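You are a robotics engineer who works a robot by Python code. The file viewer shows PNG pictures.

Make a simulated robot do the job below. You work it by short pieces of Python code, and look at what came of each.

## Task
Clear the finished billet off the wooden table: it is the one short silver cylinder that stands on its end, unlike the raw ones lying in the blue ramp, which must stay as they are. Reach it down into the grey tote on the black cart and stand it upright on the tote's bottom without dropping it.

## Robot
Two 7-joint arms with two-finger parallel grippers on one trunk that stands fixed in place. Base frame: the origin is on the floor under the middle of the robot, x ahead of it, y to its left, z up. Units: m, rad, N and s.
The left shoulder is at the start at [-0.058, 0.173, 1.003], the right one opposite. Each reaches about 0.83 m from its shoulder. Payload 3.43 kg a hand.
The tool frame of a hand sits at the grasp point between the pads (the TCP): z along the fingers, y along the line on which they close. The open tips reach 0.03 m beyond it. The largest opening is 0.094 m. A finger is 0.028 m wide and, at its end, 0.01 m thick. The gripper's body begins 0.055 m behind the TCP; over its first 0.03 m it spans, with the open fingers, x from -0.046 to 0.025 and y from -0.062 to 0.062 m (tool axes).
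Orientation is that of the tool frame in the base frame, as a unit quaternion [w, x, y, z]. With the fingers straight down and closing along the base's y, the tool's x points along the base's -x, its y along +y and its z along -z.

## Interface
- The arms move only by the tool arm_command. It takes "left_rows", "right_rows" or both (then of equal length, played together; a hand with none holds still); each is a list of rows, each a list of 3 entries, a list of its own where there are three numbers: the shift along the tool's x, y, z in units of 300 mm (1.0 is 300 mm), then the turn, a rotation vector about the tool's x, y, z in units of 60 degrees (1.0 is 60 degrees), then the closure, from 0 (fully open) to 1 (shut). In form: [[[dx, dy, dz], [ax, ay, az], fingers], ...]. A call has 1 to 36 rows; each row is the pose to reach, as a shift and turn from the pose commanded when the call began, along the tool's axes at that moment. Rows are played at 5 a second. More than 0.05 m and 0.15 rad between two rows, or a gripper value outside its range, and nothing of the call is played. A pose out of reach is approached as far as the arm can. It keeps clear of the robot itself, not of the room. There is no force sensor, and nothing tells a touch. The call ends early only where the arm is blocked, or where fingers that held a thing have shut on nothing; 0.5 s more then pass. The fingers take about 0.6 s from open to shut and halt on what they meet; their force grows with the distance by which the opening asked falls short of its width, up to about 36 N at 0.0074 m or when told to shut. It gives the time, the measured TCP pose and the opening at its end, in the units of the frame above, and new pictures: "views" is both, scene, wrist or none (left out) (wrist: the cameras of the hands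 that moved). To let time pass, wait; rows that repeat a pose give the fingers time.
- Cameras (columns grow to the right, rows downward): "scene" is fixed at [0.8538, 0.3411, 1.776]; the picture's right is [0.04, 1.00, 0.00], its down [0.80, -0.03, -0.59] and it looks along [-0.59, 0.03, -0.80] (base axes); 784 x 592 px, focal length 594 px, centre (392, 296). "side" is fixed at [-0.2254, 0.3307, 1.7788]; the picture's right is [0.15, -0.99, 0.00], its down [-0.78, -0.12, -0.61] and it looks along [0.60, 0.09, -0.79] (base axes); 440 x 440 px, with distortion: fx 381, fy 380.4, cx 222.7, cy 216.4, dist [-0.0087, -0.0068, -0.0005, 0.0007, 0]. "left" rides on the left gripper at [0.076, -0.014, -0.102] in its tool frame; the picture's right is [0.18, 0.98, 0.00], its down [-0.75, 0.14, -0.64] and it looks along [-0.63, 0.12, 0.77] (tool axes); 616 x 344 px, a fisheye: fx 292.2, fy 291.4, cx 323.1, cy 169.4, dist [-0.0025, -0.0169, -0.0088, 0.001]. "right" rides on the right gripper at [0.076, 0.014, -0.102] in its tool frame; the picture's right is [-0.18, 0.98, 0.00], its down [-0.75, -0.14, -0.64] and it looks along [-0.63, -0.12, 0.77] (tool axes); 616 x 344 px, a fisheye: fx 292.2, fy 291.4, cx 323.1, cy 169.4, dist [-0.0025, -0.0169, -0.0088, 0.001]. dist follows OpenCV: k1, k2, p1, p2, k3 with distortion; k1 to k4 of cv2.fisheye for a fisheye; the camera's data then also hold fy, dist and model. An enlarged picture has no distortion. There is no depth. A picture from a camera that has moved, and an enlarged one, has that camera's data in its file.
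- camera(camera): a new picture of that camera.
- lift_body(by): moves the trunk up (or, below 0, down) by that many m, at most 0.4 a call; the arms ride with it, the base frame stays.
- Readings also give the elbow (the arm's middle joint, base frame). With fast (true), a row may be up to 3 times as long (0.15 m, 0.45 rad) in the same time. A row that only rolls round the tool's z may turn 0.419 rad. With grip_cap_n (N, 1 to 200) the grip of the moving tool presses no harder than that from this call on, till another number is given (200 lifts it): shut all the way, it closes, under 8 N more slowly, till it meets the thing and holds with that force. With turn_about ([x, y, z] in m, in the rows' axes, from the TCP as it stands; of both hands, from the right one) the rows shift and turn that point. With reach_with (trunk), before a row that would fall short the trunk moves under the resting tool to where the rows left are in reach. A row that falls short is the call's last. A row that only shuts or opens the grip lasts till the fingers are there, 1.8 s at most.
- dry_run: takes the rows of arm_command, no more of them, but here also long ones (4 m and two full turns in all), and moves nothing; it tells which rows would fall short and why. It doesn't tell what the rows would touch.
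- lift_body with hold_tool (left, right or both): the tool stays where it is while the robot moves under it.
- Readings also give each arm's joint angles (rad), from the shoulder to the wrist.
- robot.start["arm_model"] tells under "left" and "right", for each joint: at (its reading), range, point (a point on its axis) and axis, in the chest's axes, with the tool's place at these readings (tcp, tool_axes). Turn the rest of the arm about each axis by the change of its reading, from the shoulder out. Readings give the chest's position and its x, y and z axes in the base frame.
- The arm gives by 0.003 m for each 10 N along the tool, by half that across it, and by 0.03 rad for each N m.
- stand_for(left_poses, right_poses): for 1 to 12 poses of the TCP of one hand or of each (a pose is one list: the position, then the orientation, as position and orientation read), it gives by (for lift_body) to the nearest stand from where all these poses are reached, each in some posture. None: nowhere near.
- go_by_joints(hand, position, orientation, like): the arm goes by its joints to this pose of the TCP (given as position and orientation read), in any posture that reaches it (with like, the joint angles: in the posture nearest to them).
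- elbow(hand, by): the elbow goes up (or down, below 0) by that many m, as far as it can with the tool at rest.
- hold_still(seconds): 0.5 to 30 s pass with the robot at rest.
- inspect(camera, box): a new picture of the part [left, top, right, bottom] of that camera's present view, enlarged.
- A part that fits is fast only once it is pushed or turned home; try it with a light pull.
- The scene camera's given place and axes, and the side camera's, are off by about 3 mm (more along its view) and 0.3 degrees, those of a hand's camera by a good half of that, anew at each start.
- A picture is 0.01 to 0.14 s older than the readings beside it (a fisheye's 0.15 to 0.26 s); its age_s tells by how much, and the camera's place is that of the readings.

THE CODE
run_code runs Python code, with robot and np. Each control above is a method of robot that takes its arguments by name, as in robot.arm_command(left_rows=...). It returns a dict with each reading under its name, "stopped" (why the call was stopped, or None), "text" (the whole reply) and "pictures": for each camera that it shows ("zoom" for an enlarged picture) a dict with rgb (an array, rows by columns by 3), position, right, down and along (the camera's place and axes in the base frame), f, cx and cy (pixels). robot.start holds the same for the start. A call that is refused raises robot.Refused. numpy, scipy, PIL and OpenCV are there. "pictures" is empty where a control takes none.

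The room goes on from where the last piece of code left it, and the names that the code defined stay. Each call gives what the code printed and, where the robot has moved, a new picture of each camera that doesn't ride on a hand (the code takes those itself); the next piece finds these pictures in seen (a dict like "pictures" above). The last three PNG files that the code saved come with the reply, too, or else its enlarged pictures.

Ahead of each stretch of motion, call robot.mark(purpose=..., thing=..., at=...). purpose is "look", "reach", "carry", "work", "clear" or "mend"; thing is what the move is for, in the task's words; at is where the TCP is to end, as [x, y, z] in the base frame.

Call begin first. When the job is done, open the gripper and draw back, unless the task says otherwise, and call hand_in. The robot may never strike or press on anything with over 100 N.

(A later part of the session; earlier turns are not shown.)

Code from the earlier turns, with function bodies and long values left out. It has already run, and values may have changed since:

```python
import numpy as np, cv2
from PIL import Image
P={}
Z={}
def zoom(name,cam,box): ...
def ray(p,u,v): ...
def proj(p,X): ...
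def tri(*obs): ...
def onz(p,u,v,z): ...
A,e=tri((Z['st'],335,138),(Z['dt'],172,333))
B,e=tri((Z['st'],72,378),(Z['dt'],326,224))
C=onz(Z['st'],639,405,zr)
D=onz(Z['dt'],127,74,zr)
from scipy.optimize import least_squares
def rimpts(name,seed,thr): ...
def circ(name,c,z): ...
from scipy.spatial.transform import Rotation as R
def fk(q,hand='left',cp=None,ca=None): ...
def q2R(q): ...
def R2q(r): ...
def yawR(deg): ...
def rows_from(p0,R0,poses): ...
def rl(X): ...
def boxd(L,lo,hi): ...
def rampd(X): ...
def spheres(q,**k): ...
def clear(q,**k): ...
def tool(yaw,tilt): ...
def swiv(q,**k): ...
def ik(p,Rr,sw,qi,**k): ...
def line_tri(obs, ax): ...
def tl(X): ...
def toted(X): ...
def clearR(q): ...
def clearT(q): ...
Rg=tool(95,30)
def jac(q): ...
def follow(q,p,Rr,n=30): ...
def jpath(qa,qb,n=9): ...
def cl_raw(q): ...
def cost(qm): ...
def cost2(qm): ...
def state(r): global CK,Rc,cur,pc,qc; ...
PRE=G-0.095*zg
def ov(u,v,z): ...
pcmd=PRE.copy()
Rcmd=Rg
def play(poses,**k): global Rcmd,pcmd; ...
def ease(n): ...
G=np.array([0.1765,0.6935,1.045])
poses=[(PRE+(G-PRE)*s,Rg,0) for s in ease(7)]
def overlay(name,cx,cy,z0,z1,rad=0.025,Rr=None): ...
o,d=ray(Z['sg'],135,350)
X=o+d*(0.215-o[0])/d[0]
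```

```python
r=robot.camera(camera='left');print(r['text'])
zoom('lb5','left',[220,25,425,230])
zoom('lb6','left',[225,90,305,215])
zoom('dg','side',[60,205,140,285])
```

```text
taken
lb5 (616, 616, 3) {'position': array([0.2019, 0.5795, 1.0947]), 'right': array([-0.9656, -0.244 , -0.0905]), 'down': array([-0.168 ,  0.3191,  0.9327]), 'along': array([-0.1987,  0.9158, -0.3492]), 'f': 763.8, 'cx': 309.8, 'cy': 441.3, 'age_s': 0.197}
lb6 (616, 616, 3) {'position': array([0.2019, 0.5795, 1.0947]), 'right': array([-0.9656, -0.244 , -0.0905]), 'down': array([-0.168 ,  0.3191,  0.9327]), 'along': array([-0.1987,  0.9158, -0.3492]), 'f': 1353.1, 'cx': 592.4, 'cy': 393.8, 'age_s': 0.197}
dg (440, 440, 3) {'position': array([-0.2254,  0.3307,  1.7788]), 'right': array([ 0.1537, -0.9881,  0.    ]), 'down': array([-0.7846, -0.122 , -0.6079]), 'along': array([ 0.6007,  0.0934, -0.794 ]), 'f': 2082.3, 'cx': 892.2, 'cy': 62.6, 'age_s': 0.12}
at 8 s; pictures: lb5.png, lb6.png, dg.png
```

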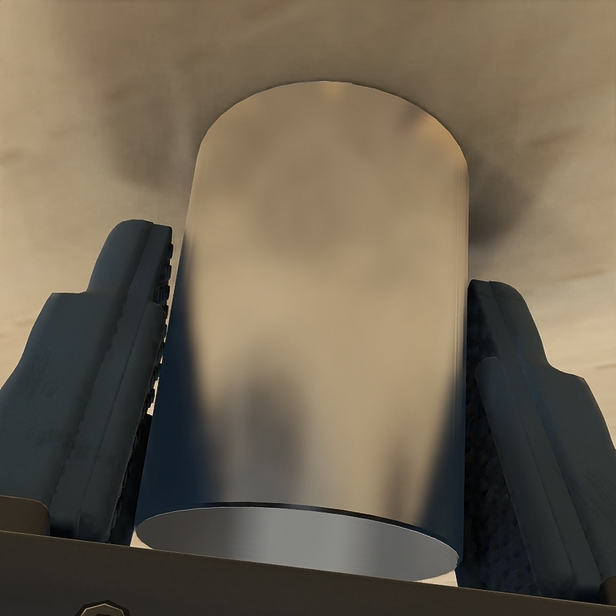

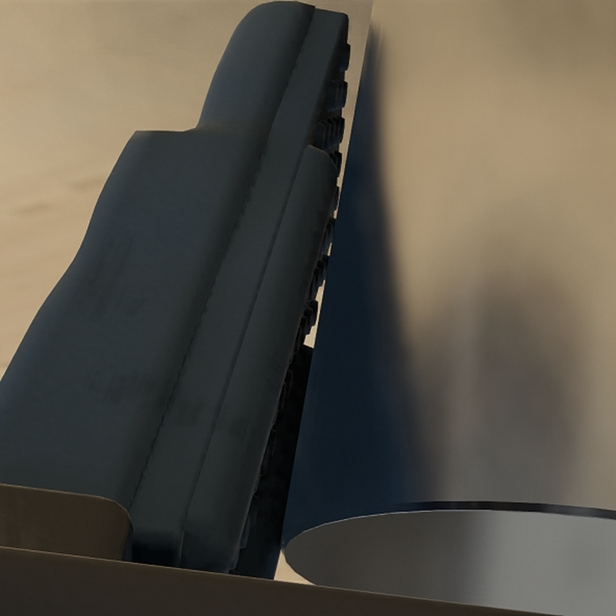

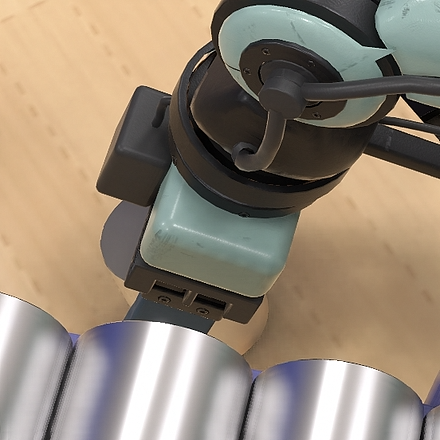

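```python
def t2w(X): return pc+Rc.apply(X)
for name in ['lb5','lb6']:
    im=Z[name]['rgb'].copy();im=(255*(im/255.)**0.55).astype(np.uint8)
    for y in (-0.0273,0.0273):
        pts=proj(Z[name],t2w([[0.014,y,-0.04],[0.014,y,0.03],[-0.014,y,0.03],[-0.014,y,-0.04]]))
        cv2.polylines(im,[pts.round().astype(np.int32)],False,(255,0,0),1)
    Image.fromarray(im).save(name+'_o.png')
def fitcyl(name,top,bot,sides,x0,fix=None):
    p=Z[name]
    def f(a):
        c=a[:3];ax=np.array([a[3],a[4],1]);ax/=np.linalg.norm(ax);res=[]
        for pts,h,rad in ((top,0.035,0.025),(bot,-0.035,0.025)):
            e1=np.cross(ax,[1,0,0]);e1/=np.linalg.norm(e1);e2=np.cross(ax,e1);t=np.linspace(0,2*np.pi,2000)
            uv=proj(p,c+ax*(h-np.sign(h)*0.0004)+rad*(np.outer(np.cos(t),e1)+np.outer(np.sin(t),e2)))
            for q in pts:
                i=np.linalg.norm(uv[:-1]-q,axis=1).argmin();d=uv[i+1]-uv[i];w=q-uv[i];res.append((d[0]*w[1]-d[1]*w[0])/np.linalg.norm(d))
        for q in sides:
            o,d=ray(p,*q);n=np.cross(d,ax);n/=np.linalg.norm(n);res.append((abs(n@(c-o))-0.025)*p['f']/0.13)
        return res
    s=least_squares(f,x0,x_scale=[.001,.001,.001,.02,.02]);return s.x,np.std(s.fun)
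x,e=fitcyl('lb5',[(134,532),(170,512),(260,502),(350,511),(420,529),(458,557)],[(215,122),(260,91),(330,80),(400,97),(450,133)],[(190,200),(160,370),(469,220),(465,450)],[0.177,0.694,1.034,0,0])
print(x,e,Rc.inv().apply(x[:3]-pc))
zoom('lb7','left',[350,100,430,225])
```

```text
[ 0.1776  0.6939  1.0348 -0.0002 -0.0084] 1.5732804305301582 [ 0.006  -0.0005  0.0092]
lb7 (616, 616, 3) {'position': array([0.2019, 0.5795, 1.0947]), 'right': array([-0.9656, -0.244 , -0.0905]), 'down': array([-0.168 ,  0.3191,  0.9327]), 'along': array([-0.1987,  0.9158, -0.3492]), 'f': 1344.9, 'cx': -17.6, 'cy': 342.9, 'age_s': 0.197}
at 8 s; pictures: lb5_o.png, lb6_o.png, lb7.png
```

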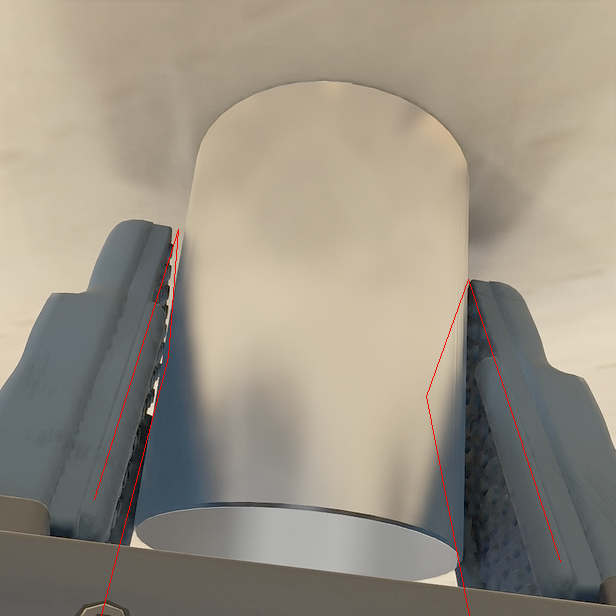

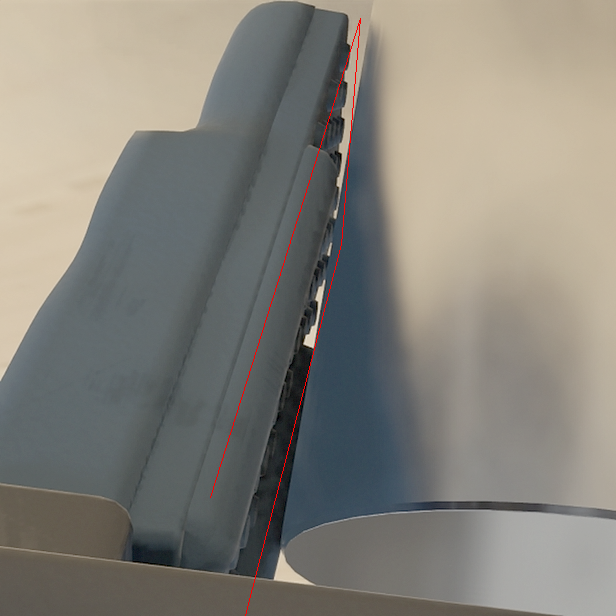

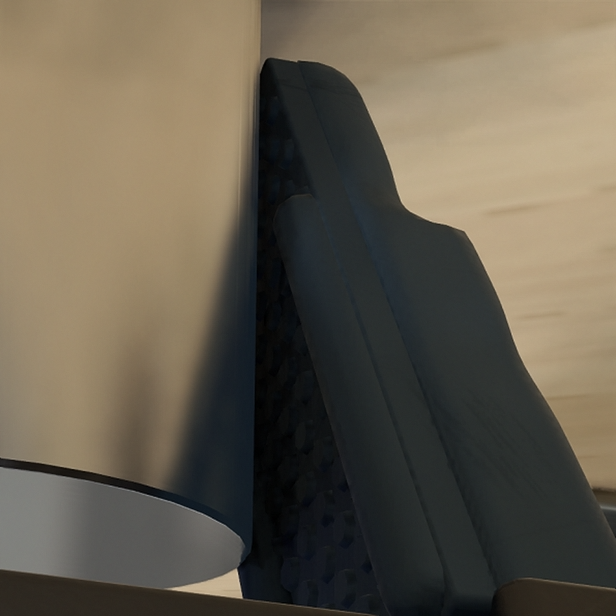

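```python
BC=Rc.inv().apply(np.array([0.1776,0.6939,1.0348])-pc);BUP=Rg.inv().apply([0,0,1])
def handpts(gap=0.075):
    L=[];N=[]
    def add(n,p,r): L.append([*p,r]);N.append(n)
    add('cam',[0.091,-0.017,-0.115],0.024)
    for sy in (-1,1):
        for x in (-0.014,0.014):
            add('tip',[x,sy*(gap/2+0.01),0.03],0);add('fing',[x,sy*(gap/2+0.016),0.01],0)
        for x in (-0.025,0.025):
            add('carr',[x,sy*max(0.05,gap/2+0.016),-0.045],0);add('carr',[x,sy*max(0.05,gap/2+0.016),-0.075],0)
            add('body',[x,sy*0.05,-0.115],0)
        add('box',[-0.048,sy*0.018,-0.075],0);add('box',[-0.048,sy*0.018,-0.12],0)
    for z in (-0.125,-0.15,-0.18): add('neck',[0,0,z],0.038)
    add('wrist',[0,0,-0.205],0.055)
    return np.array(L),N
def handT(p,Rr,gap=0.075):
    L,N=handpts(gap);d=toted(p+Rr.apply(L[:,:3]))-L[:,3];return {n:round(float(min(x for x,m in zip(d,N) if m==n)),3) for n in set(N)}
for yaw in (10,18,26):
    for u,v in [(0.05,0.012),(0.058,0.012),(0.058,0.018)]:
        p=ov(u,v,0.828);q,e=ik(p,tool(yaw,30),-20,[0,1.0,0,0.8,-0.5,0.7,0.6]);print(yaw,u,v,q.round(2),handT(p,tool(yaw,30)),clearR(q))
for L1,yw in [(np.array([0.24,0.63,1.13]),85),(np.array([0.26,0.61,1.14]),82)]:
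  ql=follow(qc,L1,tool(yw,30))
  for sw in [-15,-22]:
    O1=np.array([0.585,0.222,1.055]);qo,e=ik(O1,tool(18,30),sw,[0,0.8,0,0.7,-0.5,1.0,0.7]);print('sw',sw,qo,e)
    for q in jpath(ql,qo,9):
        pts,tcp,T,_=fk(q);print(tcp,round(np.degrees(np.arccos(np.clip((T@BUP)[2],-1,1)))),clear(q),clearR(q),round(float(toted(tcp+T@BC))-0.043,3))
    q=qo
    for p in [ov(0.05,0.008,0.95),ov(0.058,0.014,0.9),ov(0.058,0.014,0.828)]:
        q=follow(q,p,tool(18,30),10);print('   ',q.round(2),round(swiv(q)),clearR(q))
```

```text
10 0.05 0.012 [ 0.    0.99  0.    0.88 -0.62  0.65  0.43] {'wrist': 0.034, 'box': 0.062, 'body': 0.022, 'tip': 0.026, 'carr': 0.031, 'neck': 0.032, 'cam': 0.017, 'fing': 0.03} (0.055, 'elbow')
10 0.058 0.012 [ 0.01  1.02  0.01  0.82 -0.59  0.68  0.39] {'wrist': 0.034, 'box': 0.054, 'body': 0.022, 'tip': 0.018, 'carr': 0.031, 'neck': 0.032, 'cam': 0.017, 'fing': 0.022} (0.057, 'elbow')
10 0.058 0.018 [ 0.01  1.04  0.    0.77 -0.58  0.7   0.38] {'wrist': 0.038, 'box': 0.054, 'body': 0.028, 'tip': 0.018, 'carr': 0.037, 'neck': 0.037, 'cam': 0.023, 'fing': 0.022} (0.055, 'elbow')
18 0.05 0.012 [-0.02  1.01 -0.    0.85 -0.72  0.71  0.65] {'wrist': 0.041, 'box': 0.064, 'body': 0.027, 'tip': 0.029, 'carr': 0.034, 'neck': 0.04, 'cam': 0.024, 'fing': 0.03} (0.048, 'elbow')
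18 0.058 0.012 [-0.01  1.04  0.    0.79 -0.69  0.73  0.6 ] {'wrist': 0.041, 'box': 0.056, 'body': 0.027, 'tip': 0.021, 'carr': 0.034, 'neck': 0.04, 'cam': 0.032, 'fing': 0.027} (0.05, 'elbow')
18 0.058 0.018 [-0.02  1.07  0.    0.74 -0.67  0.75  0.59] {'wrist': 0.045, 'box': 0.056, 'body': 0.033, 'tip': 0.021, 'carr': 0.032, 'neck': 0.046, 'cam': 0.032, 'fing': 0.024} (0.049, 'elbow')
26 0.05 0.012 [-0.04  1.05 -0.    0.79 -0.78  0.78  0.82] {'wrist': 0.05, 'box': 0.066, 'body': 0.034, 'tip': 0.031, 'carr': 0.035, 'neck': 0.049, 'cam': 0.018, 'fing': 0.029} (0.042, 'elbow')
26 0.058 0.012 [-0.03  1.08 -0.    0.73 -0.76  0.81  0.78] {'wrist': 0.05, 'box': 0.058, 'body': 0.034, 'tip': 0.026, 'carr': 0.035, 'neck': 0.049, 'cam': 0.026, 'fing': 0.029} (0.045, 'elbow')
26 0.058 0.018 [-0.04  1.11 -0.    0.67 -0.74  0.83  0.76] {'wrist': 0.054, 'box': 0.058, 'body': 0.04, 'tip': 0.025, 'carr': 0.029, 'neck': 0.055, 'cam': 0.026, 'fing': 0.023} (0.045, 'elbow')
sw -15 [-0.2682  0.6379 -0.2027  0.8795 -0.4668  1.0473  0.4635] 4.540277010711809e-12
[0.24 0.63 1.13] 0 (0.0833, 'elbow') (0.121, 'elbow') 0.433
[0.3    0.6017 1.0983] 5 (0.0867, 'elbow') (0.112, 'elbow') 0.363
[0.3569 0.5646 1.0715] 8 (0.0917, 'elbow') (0.104, 'elbow') 0.291
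[0.4099 0.5196 1.0502] 10 (0.0979, 'elbow') (0.095, 'elbow') 0.22
[0.458  0.4676 1.0354] 11 (0.1025, 'upper') (0.086, 'elbow') 0.15
[0.5003 0.4099 1.0279] 10 (0.1074, 'upper') (0.077, 'elbow') 0.088
[0.5359 0.3483 1.0284] 8 (0.1127, 'upper') (0.069, 'elbow') 0.049
[0.5643 0.2849 1.0373] 4 (0.1181, 'upper') (0.056, 'fore') 0.055
[0.585 0.222 1.055] 0 (0.1229, 'upper') (0.034, 'fore') 0.094
    [-0.16  0.88 -0.19  0.73 -0.43  0.92  0.45] -12 (0.033, 'elbow')
    [-0.12  0.97 -0.19  0.71 -0.43  0.85  0.46] -11 (0.03, 'elbow')
    [-0.09  1.06 -0.21  0.77 -0.45  0.7   0.51] -10 (0.036, 'elbow')
sw -22 [-0.1844  0.6323 -0.0237  0.8795 -0.6024  1.0749  0.5167] 5.97664280991094e-13
[0.24 0.63 1.13] 0 (0.0833, 'elbow') (0.121, 'elbow') 0.433
[0.3002 0.6009 1.0933] 6 (0.0856, 'elbow') (0.113, 'elbow') 0.36
[0.357  0.5628 1.0626] 10 (0.0896, 'elbow') (0.105, 'elbow') 0.287
[0.4097 0.5168 1.0387] 12 (0.095, 'elbow') (0.097, 'elbow') 0.214
[0.4577 0.4639 1.0228] 13 (0.0987, 'upper') (0.089, 'elbow') 0.143
[0.4999 0.4057 1.0158] 12 (0.1027, 'upper') (0.082, 'elbow') 0.079
[0.5356 0.3443 1.0185] 9 (0.1071, 'upper') (0.075, 'elbow') 0.039
[0.5641 0.2821 1.0316] 5 (0.1114, 'upper') (0.062, 'fore') 0.049
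[0.585 0.222 1.055] 0 (0.1154, 'upper') (0.042, 'fore') 0.094
    [-0.1   0.88 -0.02  0.73 -0.59  0.95  0.5 ] -20 (0.041, 'elbow')
    [-0.06  0.96 -0.03  0.71 -0.59  0.87  0.51] -19 (0.039, 'elbow')
    [-0.03  1.05 -0.06  0.77 -0.62  0.73  0.57] -17 (0.046, 'elbow')
sw -15 [-0.2682  0.6379 -0.2027  0.8795 -0.4668  1.0473  0.4635] 4.540277010711809e-12
[0.26 0.61 1.14] 0 (0.0946, 'elbow') (0.112, 'elbow') 0.411
[0.3161 0.5823 1.1077] 5 (0.0968, 'elbow') (0.104, 'elbow') 0.344
[0.3692 0.5466 1.0799] 8 (0.1005, 'elbow') (0.096, 'elbow') 0.275
[0.4187 0.5035 1.0574] 10 (0.1049, 'upper') (0.088, 'elbow') 0.207
[0.4637 0.454  1.0412] 11 (0.1078, 'upper') (0.08, 'elbow') 0.142
[0.5035 0.3992 1.0321] 10 (0.1115, 'upper') (0.073, 'elbow') 0.084
[0.5373 0.3409 1.031 ] 8 (0.1154, 'upper') (0.066, 'elbow') 0.05
[0.5645 0.2811 1.0386] 5 (0.1195, 'upper') (0.053, 'fore') 0.056
[0.585 0.222 1.055] 0 (0.1229, 'upper') (0.034, 'fore') 0.094
    [-0.16  0.88 -0.19  0.73 -0.43  0.92  0.45] -12 (0.033, 'elbow')
    [-0.12  0.97 -0.19  0.71 -0.43  0.85  0.46] -11 (0.03, 'elbow')
    [-0.09  1.06 -0.21  0.77 -0.45  0.7   0.51] -10 (0.036, 'elbow')
sw -22 [-0.1844  0.6323 -0.0237  0.8795 -0.6024  1.0749  0.5167] 5.97664280991094e-13
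[0.26 0.61 1.14] 0 (0.0946, 'elbow') (0.112, 'elbow') 0.411
[0.3163 0.5816 1.1026] 6 (0.0957, 'elbow') (0.104, 'elbow') 0.341
[0.3693 0.5449 1.0709] 10 (0.0984, 'elbow') (0.097, 'elbow') 0.271
[0.4185 0.5008 1.0457] 12 (0.1019, 'upper') (0.09, 'elbow') 0.201
[0.4634 0.4504 1.0283] 13 (0.104, 'upper') (0.083, 'elbow') 0.133
[0.5031 0.3952 1.0198] 12 (0.1068, 'upper') (0.077, 'elbow') 0.074
[0.537 0.337 1.021] 9 (0.1098, 'upper') (0.072, 'elbow') 0.04
[0.5644 0.2784 1.0327] 5 (0.1128, 'upper') (0.059, 'fore') 0.051
[0.585 0.222 1.055] 0 (0.1154, 'upper') (0.042, 'fore') 0.094
    [-0.1   0.88 -0.02  0.73 -0.59  0.95  0.5 ] -20 (0.041, 'elbow')
    [-0.06  0.96 -0.03  0.71 -0.59  0.87  0.51] -19 (0.039, 'elbow')
    [-0.03  1.05 -0.06  0.77 -0.62  0.73  0.57] -17 (0.046, 'elbow')
at 8 s; pictures: none, as the robot has not moved
```

```python
L1=np.array([0.205,0.66,1.125])
poses=[]
for s in ease(8):
    p=G+(L1-G)*np.array([s**2,s**2,s]);poses.append((p,tool(95-5*s**2,30),1.0))
d=robot.dry_run(left_rows=rows_from(pcmd,Rcmd,poses));print(d['text'])
q=qc
for p,Rr,g in poses: q=follow(q,p,Rr,3);print(clear(q),end=' ')
if d['text'].startswith('every row'):
    PLp=ov(0.056,0.014,0.828)
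    robot.mark(purpose='carry',thing='finished billet',at=PLp.tolist())
    r=play(poses)
    zoom('lb8','left',[220,25,425,230])
    uv=proj(P['scene'],pc)[0]
    zoom('sg2','scene',[int(uv[0]-80),int(uv[1]-60),int(uv[0]+60),int(uv[1]+60)])
```

```text
every row is in reach
(0.0464, 'elbow') (0.046, 'elbow') (0.0465, 'elbow') (0.0486, 'elbow') (0.0523, 'elbow') (0.0568, 'elbow') (0.0606, 'elbow') (0.0622, 'elbow') t: 10.3
left_position: [0.2041, 0.66, 1.1252]
left_orientation: [-0.182, 0.685, -0.682, -0.183]
left_finger_gap: 0.0546
left_joint angles: [-0.222, 0.511, -1.843, 1.19, 0.534, 1.15, 0.197]
left_elbow: [0.1316, 0.2728, 1.2466]
right_position: [0.2913, 0.0518, 1.1595]
right_orientation: [0.0, 0.0, 1.0, 0.0]
right_finger_gap: 0.094
right_joint angles: [-0.846, 0.405, 0.037, 1.206, -0.349, 1.705, 0.841]
right_elbow: [0.0891, -0.1568, 1.2921]
left joints allow a turn about the tool's z of: [3.665, -2.967]
trunk travel left (down, up): [-0.28, 0.055]
chest position: [-0.0867, 0.0004, 1.0081]
chest axes: [[0.9898, 0.0, -0.1427], [0.0, 1.0, -0.0003], [0.1427, 0.0003, 0.9898]]
swivel 44.55764004610726 (0.0628, 'elbow') (0.139, 'elbow')
stopped None err [-0.0009  0.      0.0002] [-0.1006  0.0153  0.2557]
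lb8 (616, 616, 3) {'position': array([0.2182, 0.5435, 1.175 ]), 'right': array([-0.9825, -0.1621, -0.092 ]), 'down': array([-0.1423,  0.333 ,  0.9321]), 'along': array([-0.1204,  0.9288, -0.3503]), 'f': 763.8, 'cx': 309.8, 'cy': 441.3, 'age_s': 0.172}
sg2 (592, 784, 3) {'position': array([0.8538, 0.3411, 1.776 ]), 'right': array([0.0432, 0.9991, 0.    ]), 'down': array([ 0.8039, -0.0348, -0.5938]), 'along': array([-0.5932,  0.0257, -0.8046]), 'f': 2932.0, 'cx': -486.1, 'cy': 769.6, 'age_s': 0.115}
at 10 s; pictures: scene, side, lb8.png, sg2.png
```

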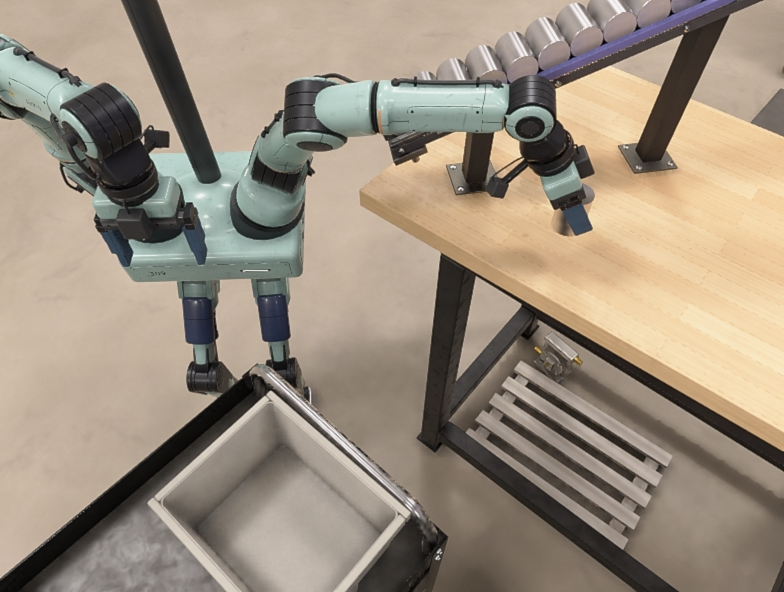

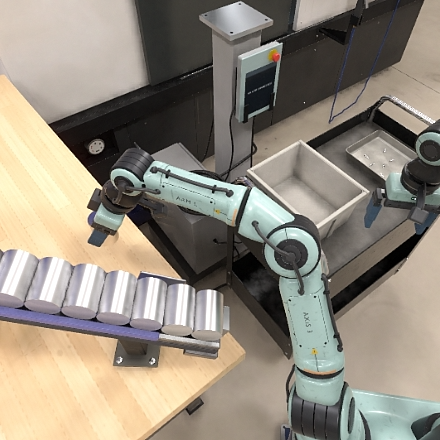

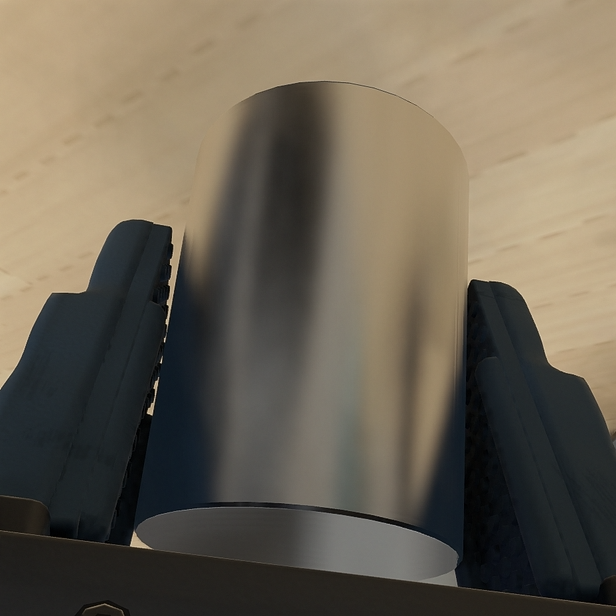

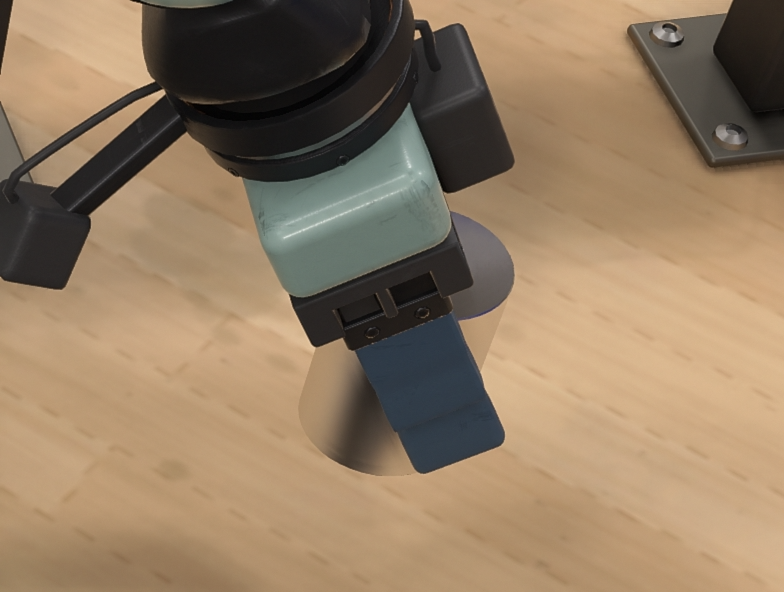

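```python
e1=onz(P['scene'],360,192,0.997);e2=onz(P['scene'],784,425,0.997);ed=(e2-e1)/np.linalg.norm(e2-e1);en=np.array([ed[1],-ed[0],0]);print(e1,e2)
def tabled(X): return float(np.hypot(max(0,(X-e1)@en),max(0,X[2]-1.0)))
O1=np.array([0.585,0.228,1.065]);RO=tool(20,30)
qo,e=ik(O1,RO,-20,[0,0.8,0,0.7,-0.5,1.0,0.7]);print(qo,e)
for q in jpath(qc,qo,13):
    pts,tcp,T,_=fk(q);b=tcp+T@BC
    print(tcp,round(np.degrees(np.arccos(np.clip((T@BUP)[2],-1,1)))),clear(q),clearR(q),round(float(toted(b))-0.043,3),round(tabled(b)-0.043,3))
```

```text
[0.0353 0.3166 0.997 ] [0.5282 0.9062 0.997 ]
[-0.2099  0.6433 -0.0775  0.8263 -0.5671  1.1112  0.5143] 1.0365106746936598e-09
[0.2053 0.6596 1.1255] 0 (0.0627, 'elbow') (0.139, 'elbow') 0.473 0.072
[0.2502 0.6418 1.1018] 4 (0.0657, 'elbow') (0.132, 'elbow') 0.423 0.048
[0.2938 0.6192 1.0808] 7 (0.0697, 'elbow') (0.126, 'elbow') 0.372 0.027
[0.3357 0.5923 1.0628] 9 (0.0745, 'elbow') (0.119, 'elbow') 0.32 0.032
[0.3756 0.5613 1.0479] 11 (0.0799, 'elbow') (0.112, 'elbow') 0.268 0.067
[0.4132 0.5266 1.0363] 12 (0.0859, 'elbow') (0.105, 'elbow') 0.217 0.114
[0.448  0.4887 1.0284] 12 (0.0904, 'upper') (0.098, 'elbow') 0.166 0.163
[0.4799 0.4481 1.0243] 12 (0.0949, 'upper') (0.091, 'elbow') 0.119 0.213
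[0.5085 0.4053 1.0242] 10 (0.0996, 'upper') (0.084, 'elbow') 0.079 0.262
[0.5334 0.3611 1.0282] 9 (0.1045, 'upper') (0.078, 'elbow') 0.053 0.31
[0.5546 0.3162 1.0364] 6 (0.1094, 'upper') (0.071, 'elbow') 0.052 0.356
[0.5718 0.2716 1.0487] 3 (0.1143, 'upper') (0.056, 'fore') 0.069 0.399
[0.585 0.228 1.065] 0 (0.119, 'upper') (0.04, 'fore') 0.1 0.439
at 10 s; pictures: none, as the robot has not moved
```

```python
robot.mark(purpose='carry',thing='finished billet',at=PLp.tolist())
r=robot.go_by_joints(hand='left',position=O1.tolist(),orientation=R2q(RO),like=qo.tolist());state(r);print(r['stopped'])
pcmd=O1.copy();Rcmd=RO
P['l4']=robot.camera(camera='left')['pictures']['left'];Image.fromarray(P['l4']['rgb']).save('l4.png')
zoom('lb9','left',[220,25,425,230])
P['r4']=robot.camera(camera='right')['pictures']['right'];Image.fromarray(P['r4']['rgb']).save('r4.png')
```

```text
t: 13.8
left_position: [0.5845, 0.2279, 1.066]
left_orientation: [0.253, -0.168, 0.952, 0.047]
left_finger_gap: 0.0546
left_joint angles: [-0.215, 0.646, -0.087, 0.82, -0.56, 1.117, 0.508]
left_elbow: [0.1925, 0.2136, 1.2053]
right_position: [0.2915, 0.0515, 1.1595]
right_orientation: [0.0, 0.001, 1.0, 0.0]
right_finger_gap: 0.094
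right_joint angles: [-0.846, 0.405, 0.037, 1.204, -0.349, 1.707, 0.841]
right_elbow: [0.0891, -0.1568, 1.2921]
trunk travel left (down, up): [-0.28, 0.055]
chest position: [-0.0868, 0.0002, 1.0077]
chest axes: [[0.9897, 0.0, -0.1431], [0.0, 1.0, -0.0001], [0.1431, 0.0001, 0.9897]]
swivel -19.626233157892077 (0.1196, 'upper') (0.039, 'fore')
None
lb9 (616, 616, 3) {'position': array([0.4791, 0.1751, 1.1139]), 'right': array([-0.4862,  0.8695, -0.0874]), 'down': array([0.267 , 0.2429, 0.9326]), 'along': array([ 0.832 ,  0.4301, -0.3502]), 'f': 763.8, 'cx': 309.8, 'cy': 441.3, 'age_s': 0.181}
at 14 s; pictures: scene, side, l4.png, lb9.png, r4.png
```

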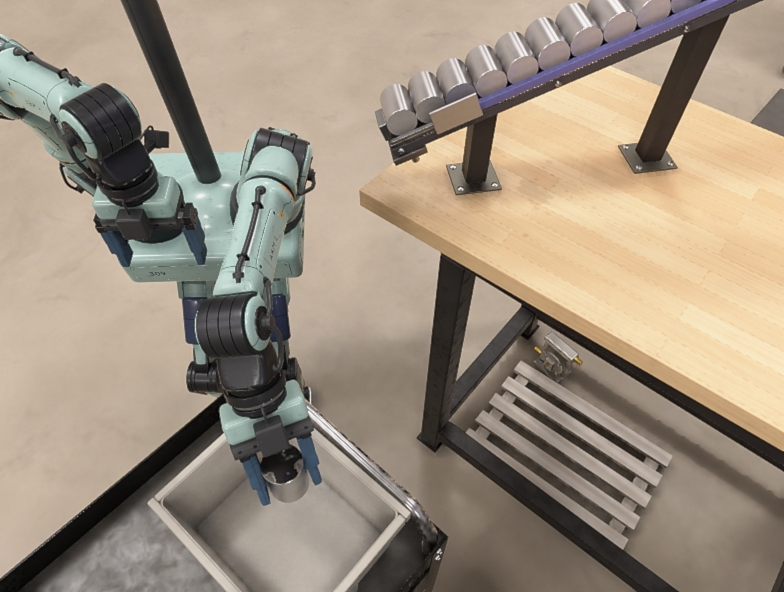

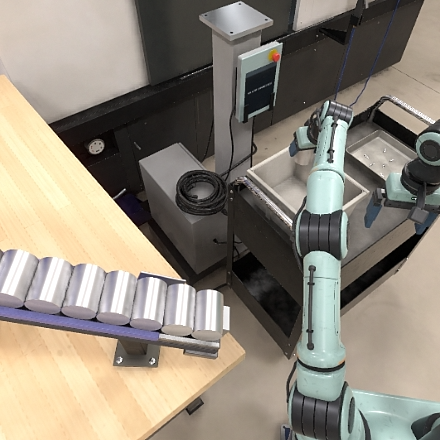

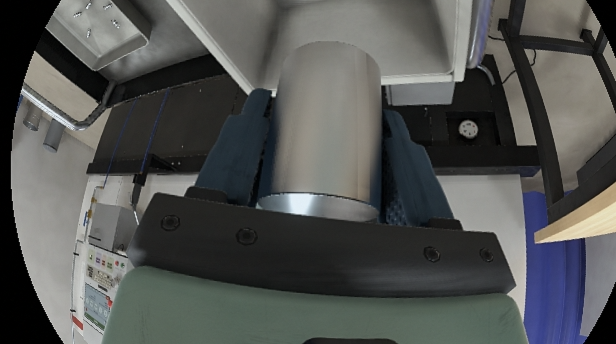

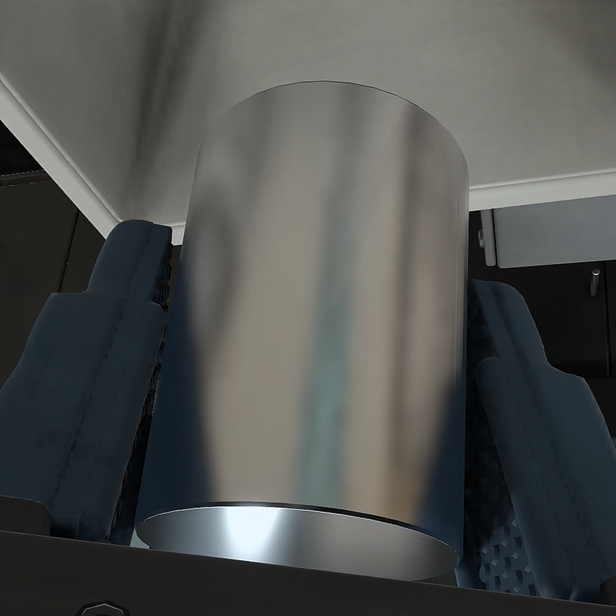

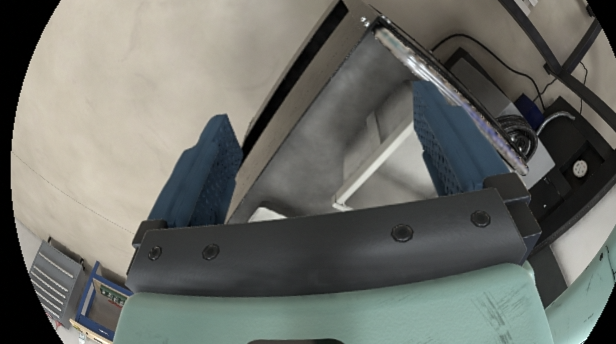

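```python
zoom('lt2','left',[150,0,500,130])
def drawseg(im,p,a,b,col=(255,0,0)):
    for u,v in proj(p,np.linspace(a,b,40)):
        if abs(u)<5000 and abs(v)<5000: cv2.circle(im,(int(round(u)),int(round(v))),1,col,-1)
im=Z['lt2']['rgb'].copy()
for a,b in [(C,D),((B+D)/2,D),((A+C)/2,C)]: drawseg(im,Z['lt2'],a,b)
Image.fromarray(im).save('lt2.png')
zoom('sh','scene',[215,400,345,520])
bc=pc+Rc.apply(BC);overlay('sh',bc[0],bc[1],bc[2]-0.035,bc[2]+0.035)
zoom('lt3','left',[380,0,490,100])
```

```text
lt2 (616, 616, 3) {'position': array([0.4791, 0.1751, 1.1139]), 'right': array([-0.4862,  0.8695, -0.0874]), 'down': array([0.267 , 0.2429, 0.9326]), 'along': array([ 0.832 ,  0.4301, -0.3502]), 'f': 380.0, 'cx': 303.2, 'cy': 483.8, 'age_s': 0.181}
sh (592, 784, 3) {'position': array([0.8538, 0.3411, 1.776 ]), 'right': array([0.0432, 0.9991, 0.    ]), 'down': array([ 0.8039, -0.0348, -0.5938]), 'along': array([-0.5932,  0.0257, -0.8046]), 'f': 2932.0, 'cx': 944.5, 'cy': -513.1, 'age_s': 0.125}
lt3 (616, 616, 3) {'position': array([0.4791, 0.1751, 1.1139]), 'right': array([-0.4862,  0.8695, -0.0874]), 'down': array([0.267 , 0.2429, 0.9326]), 'along': array([ 0.832 ,  0.4301, -0.3502]), 'f': 1104.2, 'cx': -222.1, 'cy': 870.3, 'age_s': 0.181}
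at 14 s; pictures: sh.png, sh_o.png, lt3.png
```

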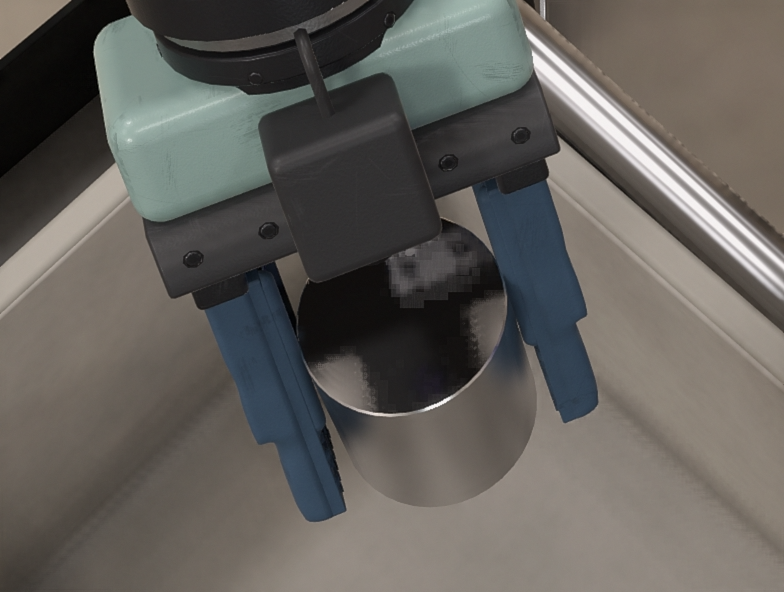

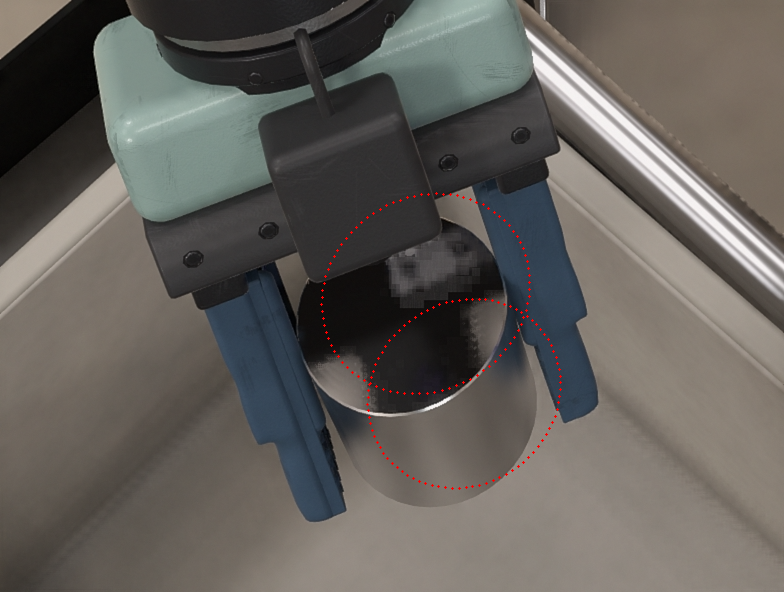

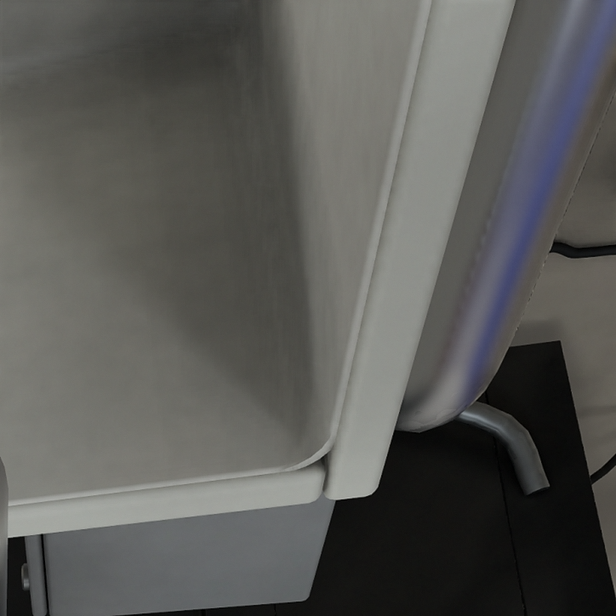

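```python
def adj(p,x):
    q=dict(p);Rr=R.from_rotvec(x[3:6])
    for k in ('right','down','along'): q[k]=Rr.apply(p[k])
    q['position']=p['position']+x[0]*p['right']+x[1]*p['down']+x[2]*p['along'];return q
btop=np.array([0.1772,0.6939,1.0698])
known=[('s',Z['sb'],(407,216),btop),('d',Z['db'],(210,194.5),btop),('s',Z['sh'],(402.5,315),bc+[0,0,0.035])]
free={'A':[('s',Z['st2'],(263,140)),('d',Z['dt3'],(235,324))],
'B':[('s',Z['st3'],(168,190)),('d',Z['dt3'],(402,207))],
'C':[('s',Z['st'],(639,405)),('d',Z['dt3'],(25,138)),('h',Z['lt3'],(325,460))],
'p1':[('s',Z['sr'],(138,318)),('d',Z['dr'],(240,80))],'p2':[('s',Z['sr'],(269,261)),('d',Z['dr'],(99,50))]}
names=list(free)
def res(x):
    cam={'s':x[:6],'d':x[6:12],'h':np.zeros(6)};out=list(x[:12]/np.tile([.003,.003,.006,.005,.005,.005],2))
    def e(c,p,uv,X,s):
        o,d=ray(adj(p,cam[c]),*uv);out.extend(np.cross(X-o,d)/s)
    for c,p,uv,X in known: e(c,p,uv,X,0.001)
    for i,n in enumerate(names):
        for c,p,uv in free[n]: e(c,p,uv,x[12+3*i:15+3*i],0.0015 if c=='h' else 0.001)
    return np.array(out)
x0=np.r_[np.zeros(12),A,B,C,[0.07,0.437,1.194],[0.061,0.509,1.223]]
s=least_squares(res,x0,x_scale=0.001);xs,xd=s.x[:6],s.x[6:12];print(xs,xd,s.cost);print(s.x[12:].reshape(-1,3))
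A,B,C=s.x[12:21].reshape(3,3);zr=np.mean([A[2],B[2],C[2]]);D=onz(adj(Z['dt3'],xd),187,45,zr);print(D,B+C-A,np.linalg.norm(B-A),np.linalg.norm(C-A),(B-A)@(C-A))
D=B+C-A
tu=((C-A)+(D-B));tu[2]=0;tu/=np.linalg.norm(tu);tv=np.array([tu[1],-tu[0],0]);TC=(A+B+C+D)/4;print(tu,TC)
print('bottom BD',line_tri([(adj(Z['st3'],xs),380,368),(adj(Z['st3'],xs),480,470),(adj(Z['dt2'],xd),150,297),(adj(Z['dt2'],xd),280,412)],tu))
def enh(name):
    g=cv2.cvtColor(Z[name]['rgb'],cv2.COLOR_RGB2GRAY).astype(np.float32)
    h=cv2.GaussianBlur(g,(0,0),1.0)/(cv2.GaussianBlur(g,(0,0),12)+1)
    im=np.clip((h-1)*900+128,0,255).astype(np.uint8)
    Image.fromarray(im).save(name+'_e.png')
for n in ['st','dt3','lt3']: enh(n)
```

```text
[ 0.001  -0.0022 -0.0007  0.0049  0.0034 -0.0048] [-0.0018  0.0003 -0.0048  0.0009  0.0032 -0.002 ] 3.0389822641223
[[0.4191 0.1757 0.9286]
 [0.57   0.0316 0.9279]
 [0.6016 0.3679 0.9297]
 [0.0653 0.4415 1.197 ]
 [0.0568 0.5136 1.226 ]]
[0.7517 0.2248 0.9287] [0.7525 0.2238 0.929 ] 0.20865731331910709 0.26507450486657275 -0.00017882337897627584
[0.6884 0.7253 0.    ] [0.5858 0.1997 0.9288]
bottom BD (array([0.0941, 0.7827]), array([-0.0006,  0.0006, -0.0017,  0.0018]))
at 14 s; pictures: st_e.png, dt3_e.png, lt3_e.png
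```

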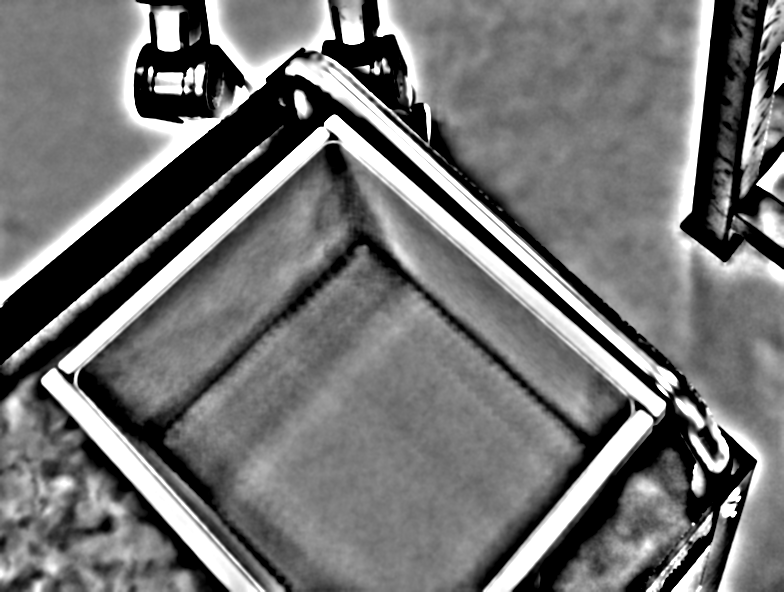

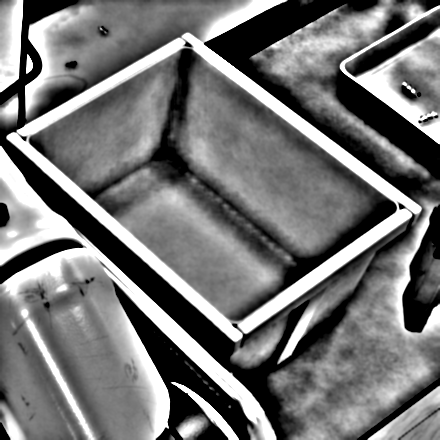

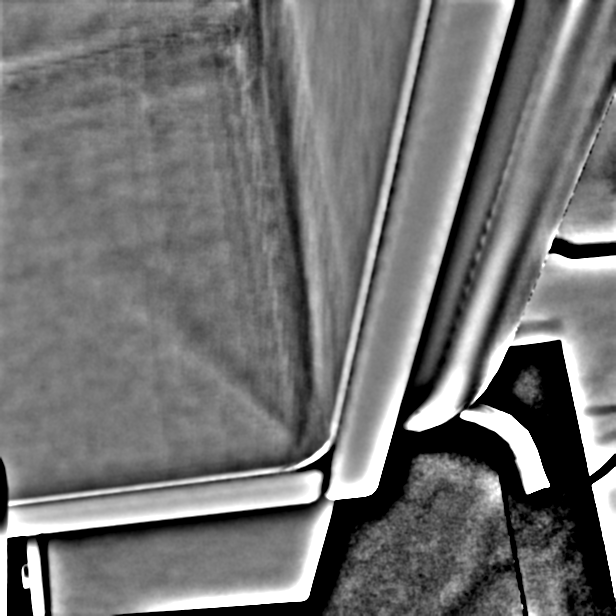

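```python
Sst=adj(Z['st'],xs);Sdt=adj(Z['dt3'],xd)
for z in [0.77,0.78,0.79]:
    print(z,'AB',[round(tl(onz(Sst,*p,z))[0],4) for p in [(330,272),(200,395)]],'CD',[round(tl(onz(Sdt,*p,z))[0],4) for p in [(100,192),(145,165)]],[round(tl(onz(Z['lt3'],*p,z))[0],4) for p in [(20,70),(200,30)]])
    print('   AC',[round(tl(onz(Sst,*p,z))[1],4) for p in [(430,302),(560,418)]],'BD',[round(tl(onz(Sst,*p,z))[1],4) for p in [(185,467),(270,568)]],[round(tl(onz(Sdt,*p,z))[1],4) for p in [(200,187),(280,255)]])
PLp=ov(0.058,0.014,0.826);H1=ov(0.058,0.014,0.852);print(PLp,tl(O1))
poses=[]
for s in ease(13):
    h=1-(1-min(1,s/0.75))**2
    poses.append((O1+(H1-O1)*np.array([h,h,s]),RO,1.0))
q=qc
for p,Rr,g in poses+[(PLp-[0,0,0.01],RO,1)]:
    q=follow(q,p,Rr,4);ht=handT(p,Rr,0.055);k=min(ht,key=ht.get);print(p,q.round(2),k,ht[k],clearR(q),clearT(q))
print(robot.dry_run(left_rows=rows_from(pcmd,Rcmd,poses+[(PLp-[0,0,0.01],RO,1)]))['text'])
```

```text
0.77 AB [np.float64(-0.1315), np.float64(-0.1336)] CD [np.float64(0.1369), np.float64(0.1359)] [np.float64(0.1353), np.float64(0.1364)]
   AC [np.float64(-0.0986), np.float64(-0.0996)] BD [np.float64(0.0914), np.float64(0.0953)] [np.float64(0.1033), np.float64(0.1013)]
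0.78 AB [np.float64(-0.1273), np.float64(-0.1294)] CD [np.float64(0.1309), np.float64(0.13)] [np.float64(0.1287), np.float64(0.1298)]
   AC [np.float64(-0.0967), np.float64(-0.0976)] BD [np.float64(0.0915), np.float64(0.0953)] [np.float64(0.0956), np.float64(0.0936)]
0.79 AB [np.float64(-0.1232), np.float64(-0.1253)] CD [np.float64(0.125), np.float64(0.124)] [np.float64(0.1221), np.float64(0.1231)]
   AC [np.float64(-0.0948), np.float64(-0.0957)] BD [np.float64(0.0915), np.float64(0.0953)] [np.float64(0.0878), np.float64(0.0859)]
[0.6359 0.2322 0.826 ] [ 0.0199 -0.02    1.065 ]
[0.5873 0.2282 1.0614] [-0.21  0.65 -0.09  0.82 -0.56  1.11  0.51] tip 0.109 (0.04, 'fore') (0.163, 'cam')
[0.5933 0.2287 1.0514] [-0.2   0.68 -0.09  0.8  -0.56  1.09  0.51] tip 0.102 (0.042, 'fore') (0.154, 'cam')
[0.6017 0.2294 1.0362] [-0.18  0.72 -0.08  0.77 -0.55  1.08  0.5 ] tip 0.092 (0.046, 'fore') (0.14, 'cam')
[0.611  0.2301 1.0169] [-0.17  0.77 -0.08  0.74 -0.55  1.05  0.5 ] tip 0.082 (0.048, 'fore') (0.124, 'cam')
[0.6199 0.2309 0.9947] [-0.15  0.81 -0.08  0.72 -0.54  1.03  0.5 ] tip 0.06 (0.044, 'elbow') (0.105, 'body')
[0.6273 0.2315 0.9708] [-0.13  0.86 -0.08  0.71 -0.54  0.99  0.5 ] tip 0.04 (0.039, 'elbow') (0.085, 'body')
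[0.6325 0.2319 0.9462] [-0.11  0.9  -0.08  0.71 -0.54  0.95  0.51] tip 0.03 (0.037, 'elbow') (0.064, 'body')
[0.6353 0.2321 0.9223] [-0.1   0.92 -0.09  0.73 -0.55  0.9   0.53] tip 0.027 (0.036, 'elbow') (0.046, 'body')
[0.6359 0.2322 0.9001] [-0.09  0.94 -0.1   0.76 -0.56  0.85  0.55] tip 0.027 (0.036, 'elbow') (0.031, 'body')
[0.6359 0.2322 0.8808] [-0.08  0.96 -0.11  0.79 -0.56  0.8   0.57] tip 0.027 (0.037, 'elbow') (0.022, 'body')
[0.6359 0.2322 0.8656] [-0.08  0.98 -0.11  0.8  -0.57  0.77  0.58] tip 0.027 (0.037, 'elbow') (0.018, 'body')
[0.6359 0.2322 0.8556] [-0.07  0.99 -0.12  0.81 -0.57  0.75  0.59] tip 0.027 (0.038, 'elbow') (0.018, 'body')
[0.6359 0.2322 0.852 ] [-0.07  0.99 -0.12  0.81 -0.57  0.74  0.59] tip 0.027 (0.038, 'elbow') (0.018, 'body')
[0.6359 0.2322 0.816 ] [-0.06  1.05 -0.13  0.82 -0.58  0.68  0.62] tip 0.027 (0.042, 'elbow') (0.018, 'body')
every row is in reach
at 14 s; pictures: scene, side
```

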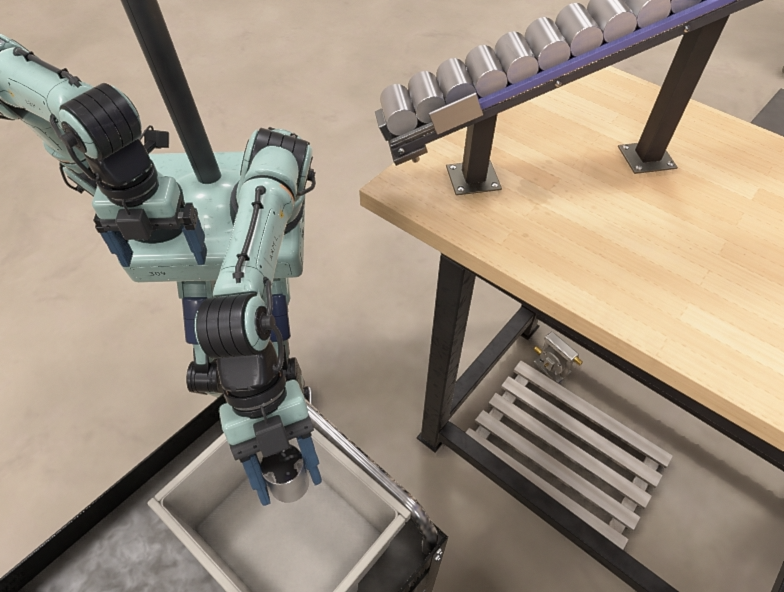

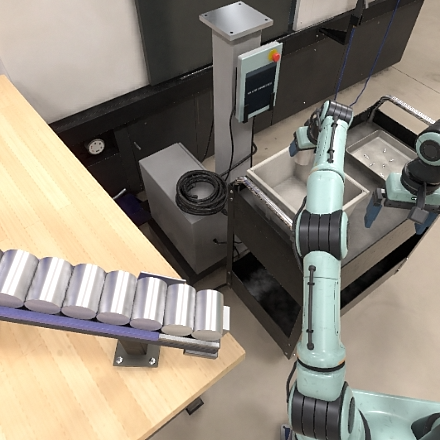

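```python
robot.mark(purpose='carry',thing='finished billet',at=PLp.tolist())
r=play(poses)
P['l5']=robot.camera(camera='left')['pictures']['left'];Image.fromarray(P['l5']['rgb']).save('l5.png')
zoom('lt4','left',[370,0,540,170])
zoom('lt5','left',[130,0,300,170])
```

```text
t: 16.7
left_position: [0.6351, 0.2321, 0.8524]
left_orientation: [0.256, -0.169, 0.951, 0.047]
left_finger_gap: 0.0546
left_joint angles: [-0.08, 0.995, -0.138, 0.813, -0.553, 0.738, 0.588]
left_elbow: [0.2484, 0.2049, 1.1006]
right_position: [0.2915, 0.0515, 1.1595]
right_orientation: [0.0, 0.0, 1.0, 0.0]
right_finger_gap: 0.094
right_joint angles: [-0.846, 0.405, 0.037, 1.204, -0.349, 1.707, 0.84]
right_elbow: [0.0891, -0.1568, 1.2921]
left joints allow a turn about the tool's z of: [3.665, -2.793]
trunk travel left (down, up): [-0.28, 0.055]
chest position: [-0.0867, 0.0002, 1.0078]
chest axes: [[0.9897, 0.0, -0.1432], [0.0, 1.0, -0.0001], [0.1432, 0.0001, 0.9897]]
swivel -13.346657577266873 (0.1481, 'upper') (0.036, 'elbow')
stopped None err [-0.0008 -0.0001  0.0004] [ 0.2097 -0.0956  0.1974]
lt4 (616, 616, 3) {'position': array([0.5302, 0.1784, 0.9005]), 'right': array([-0.4869,  0.8687, -0.0916]), 'down': array([0.2614, 0.245 , 0.9336]), 'along': array([ 0.8334,  0.4306, -0.3463]), 'f': 631.1, 'cx': -102.3, 'cy': 588.2, 'age_s': 0.196}
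lt5 (616, 616, 3) {'position': array([0.5302, 0.1784, 0.9005]), 'right': array([-0.4869,  0.8687, -0.0916]), 'down': array([0.2614, 0.245 , 0.9336]), 'along': array([ 0.8334,  0.4306, -0.3463]), 'f': 717.8, 'cx': 672.6, 'cy': 602.9, 'age_s': 0.196}
at 17 s; pictures: scene, side, l5.png, lt4.png, lt5.png
```

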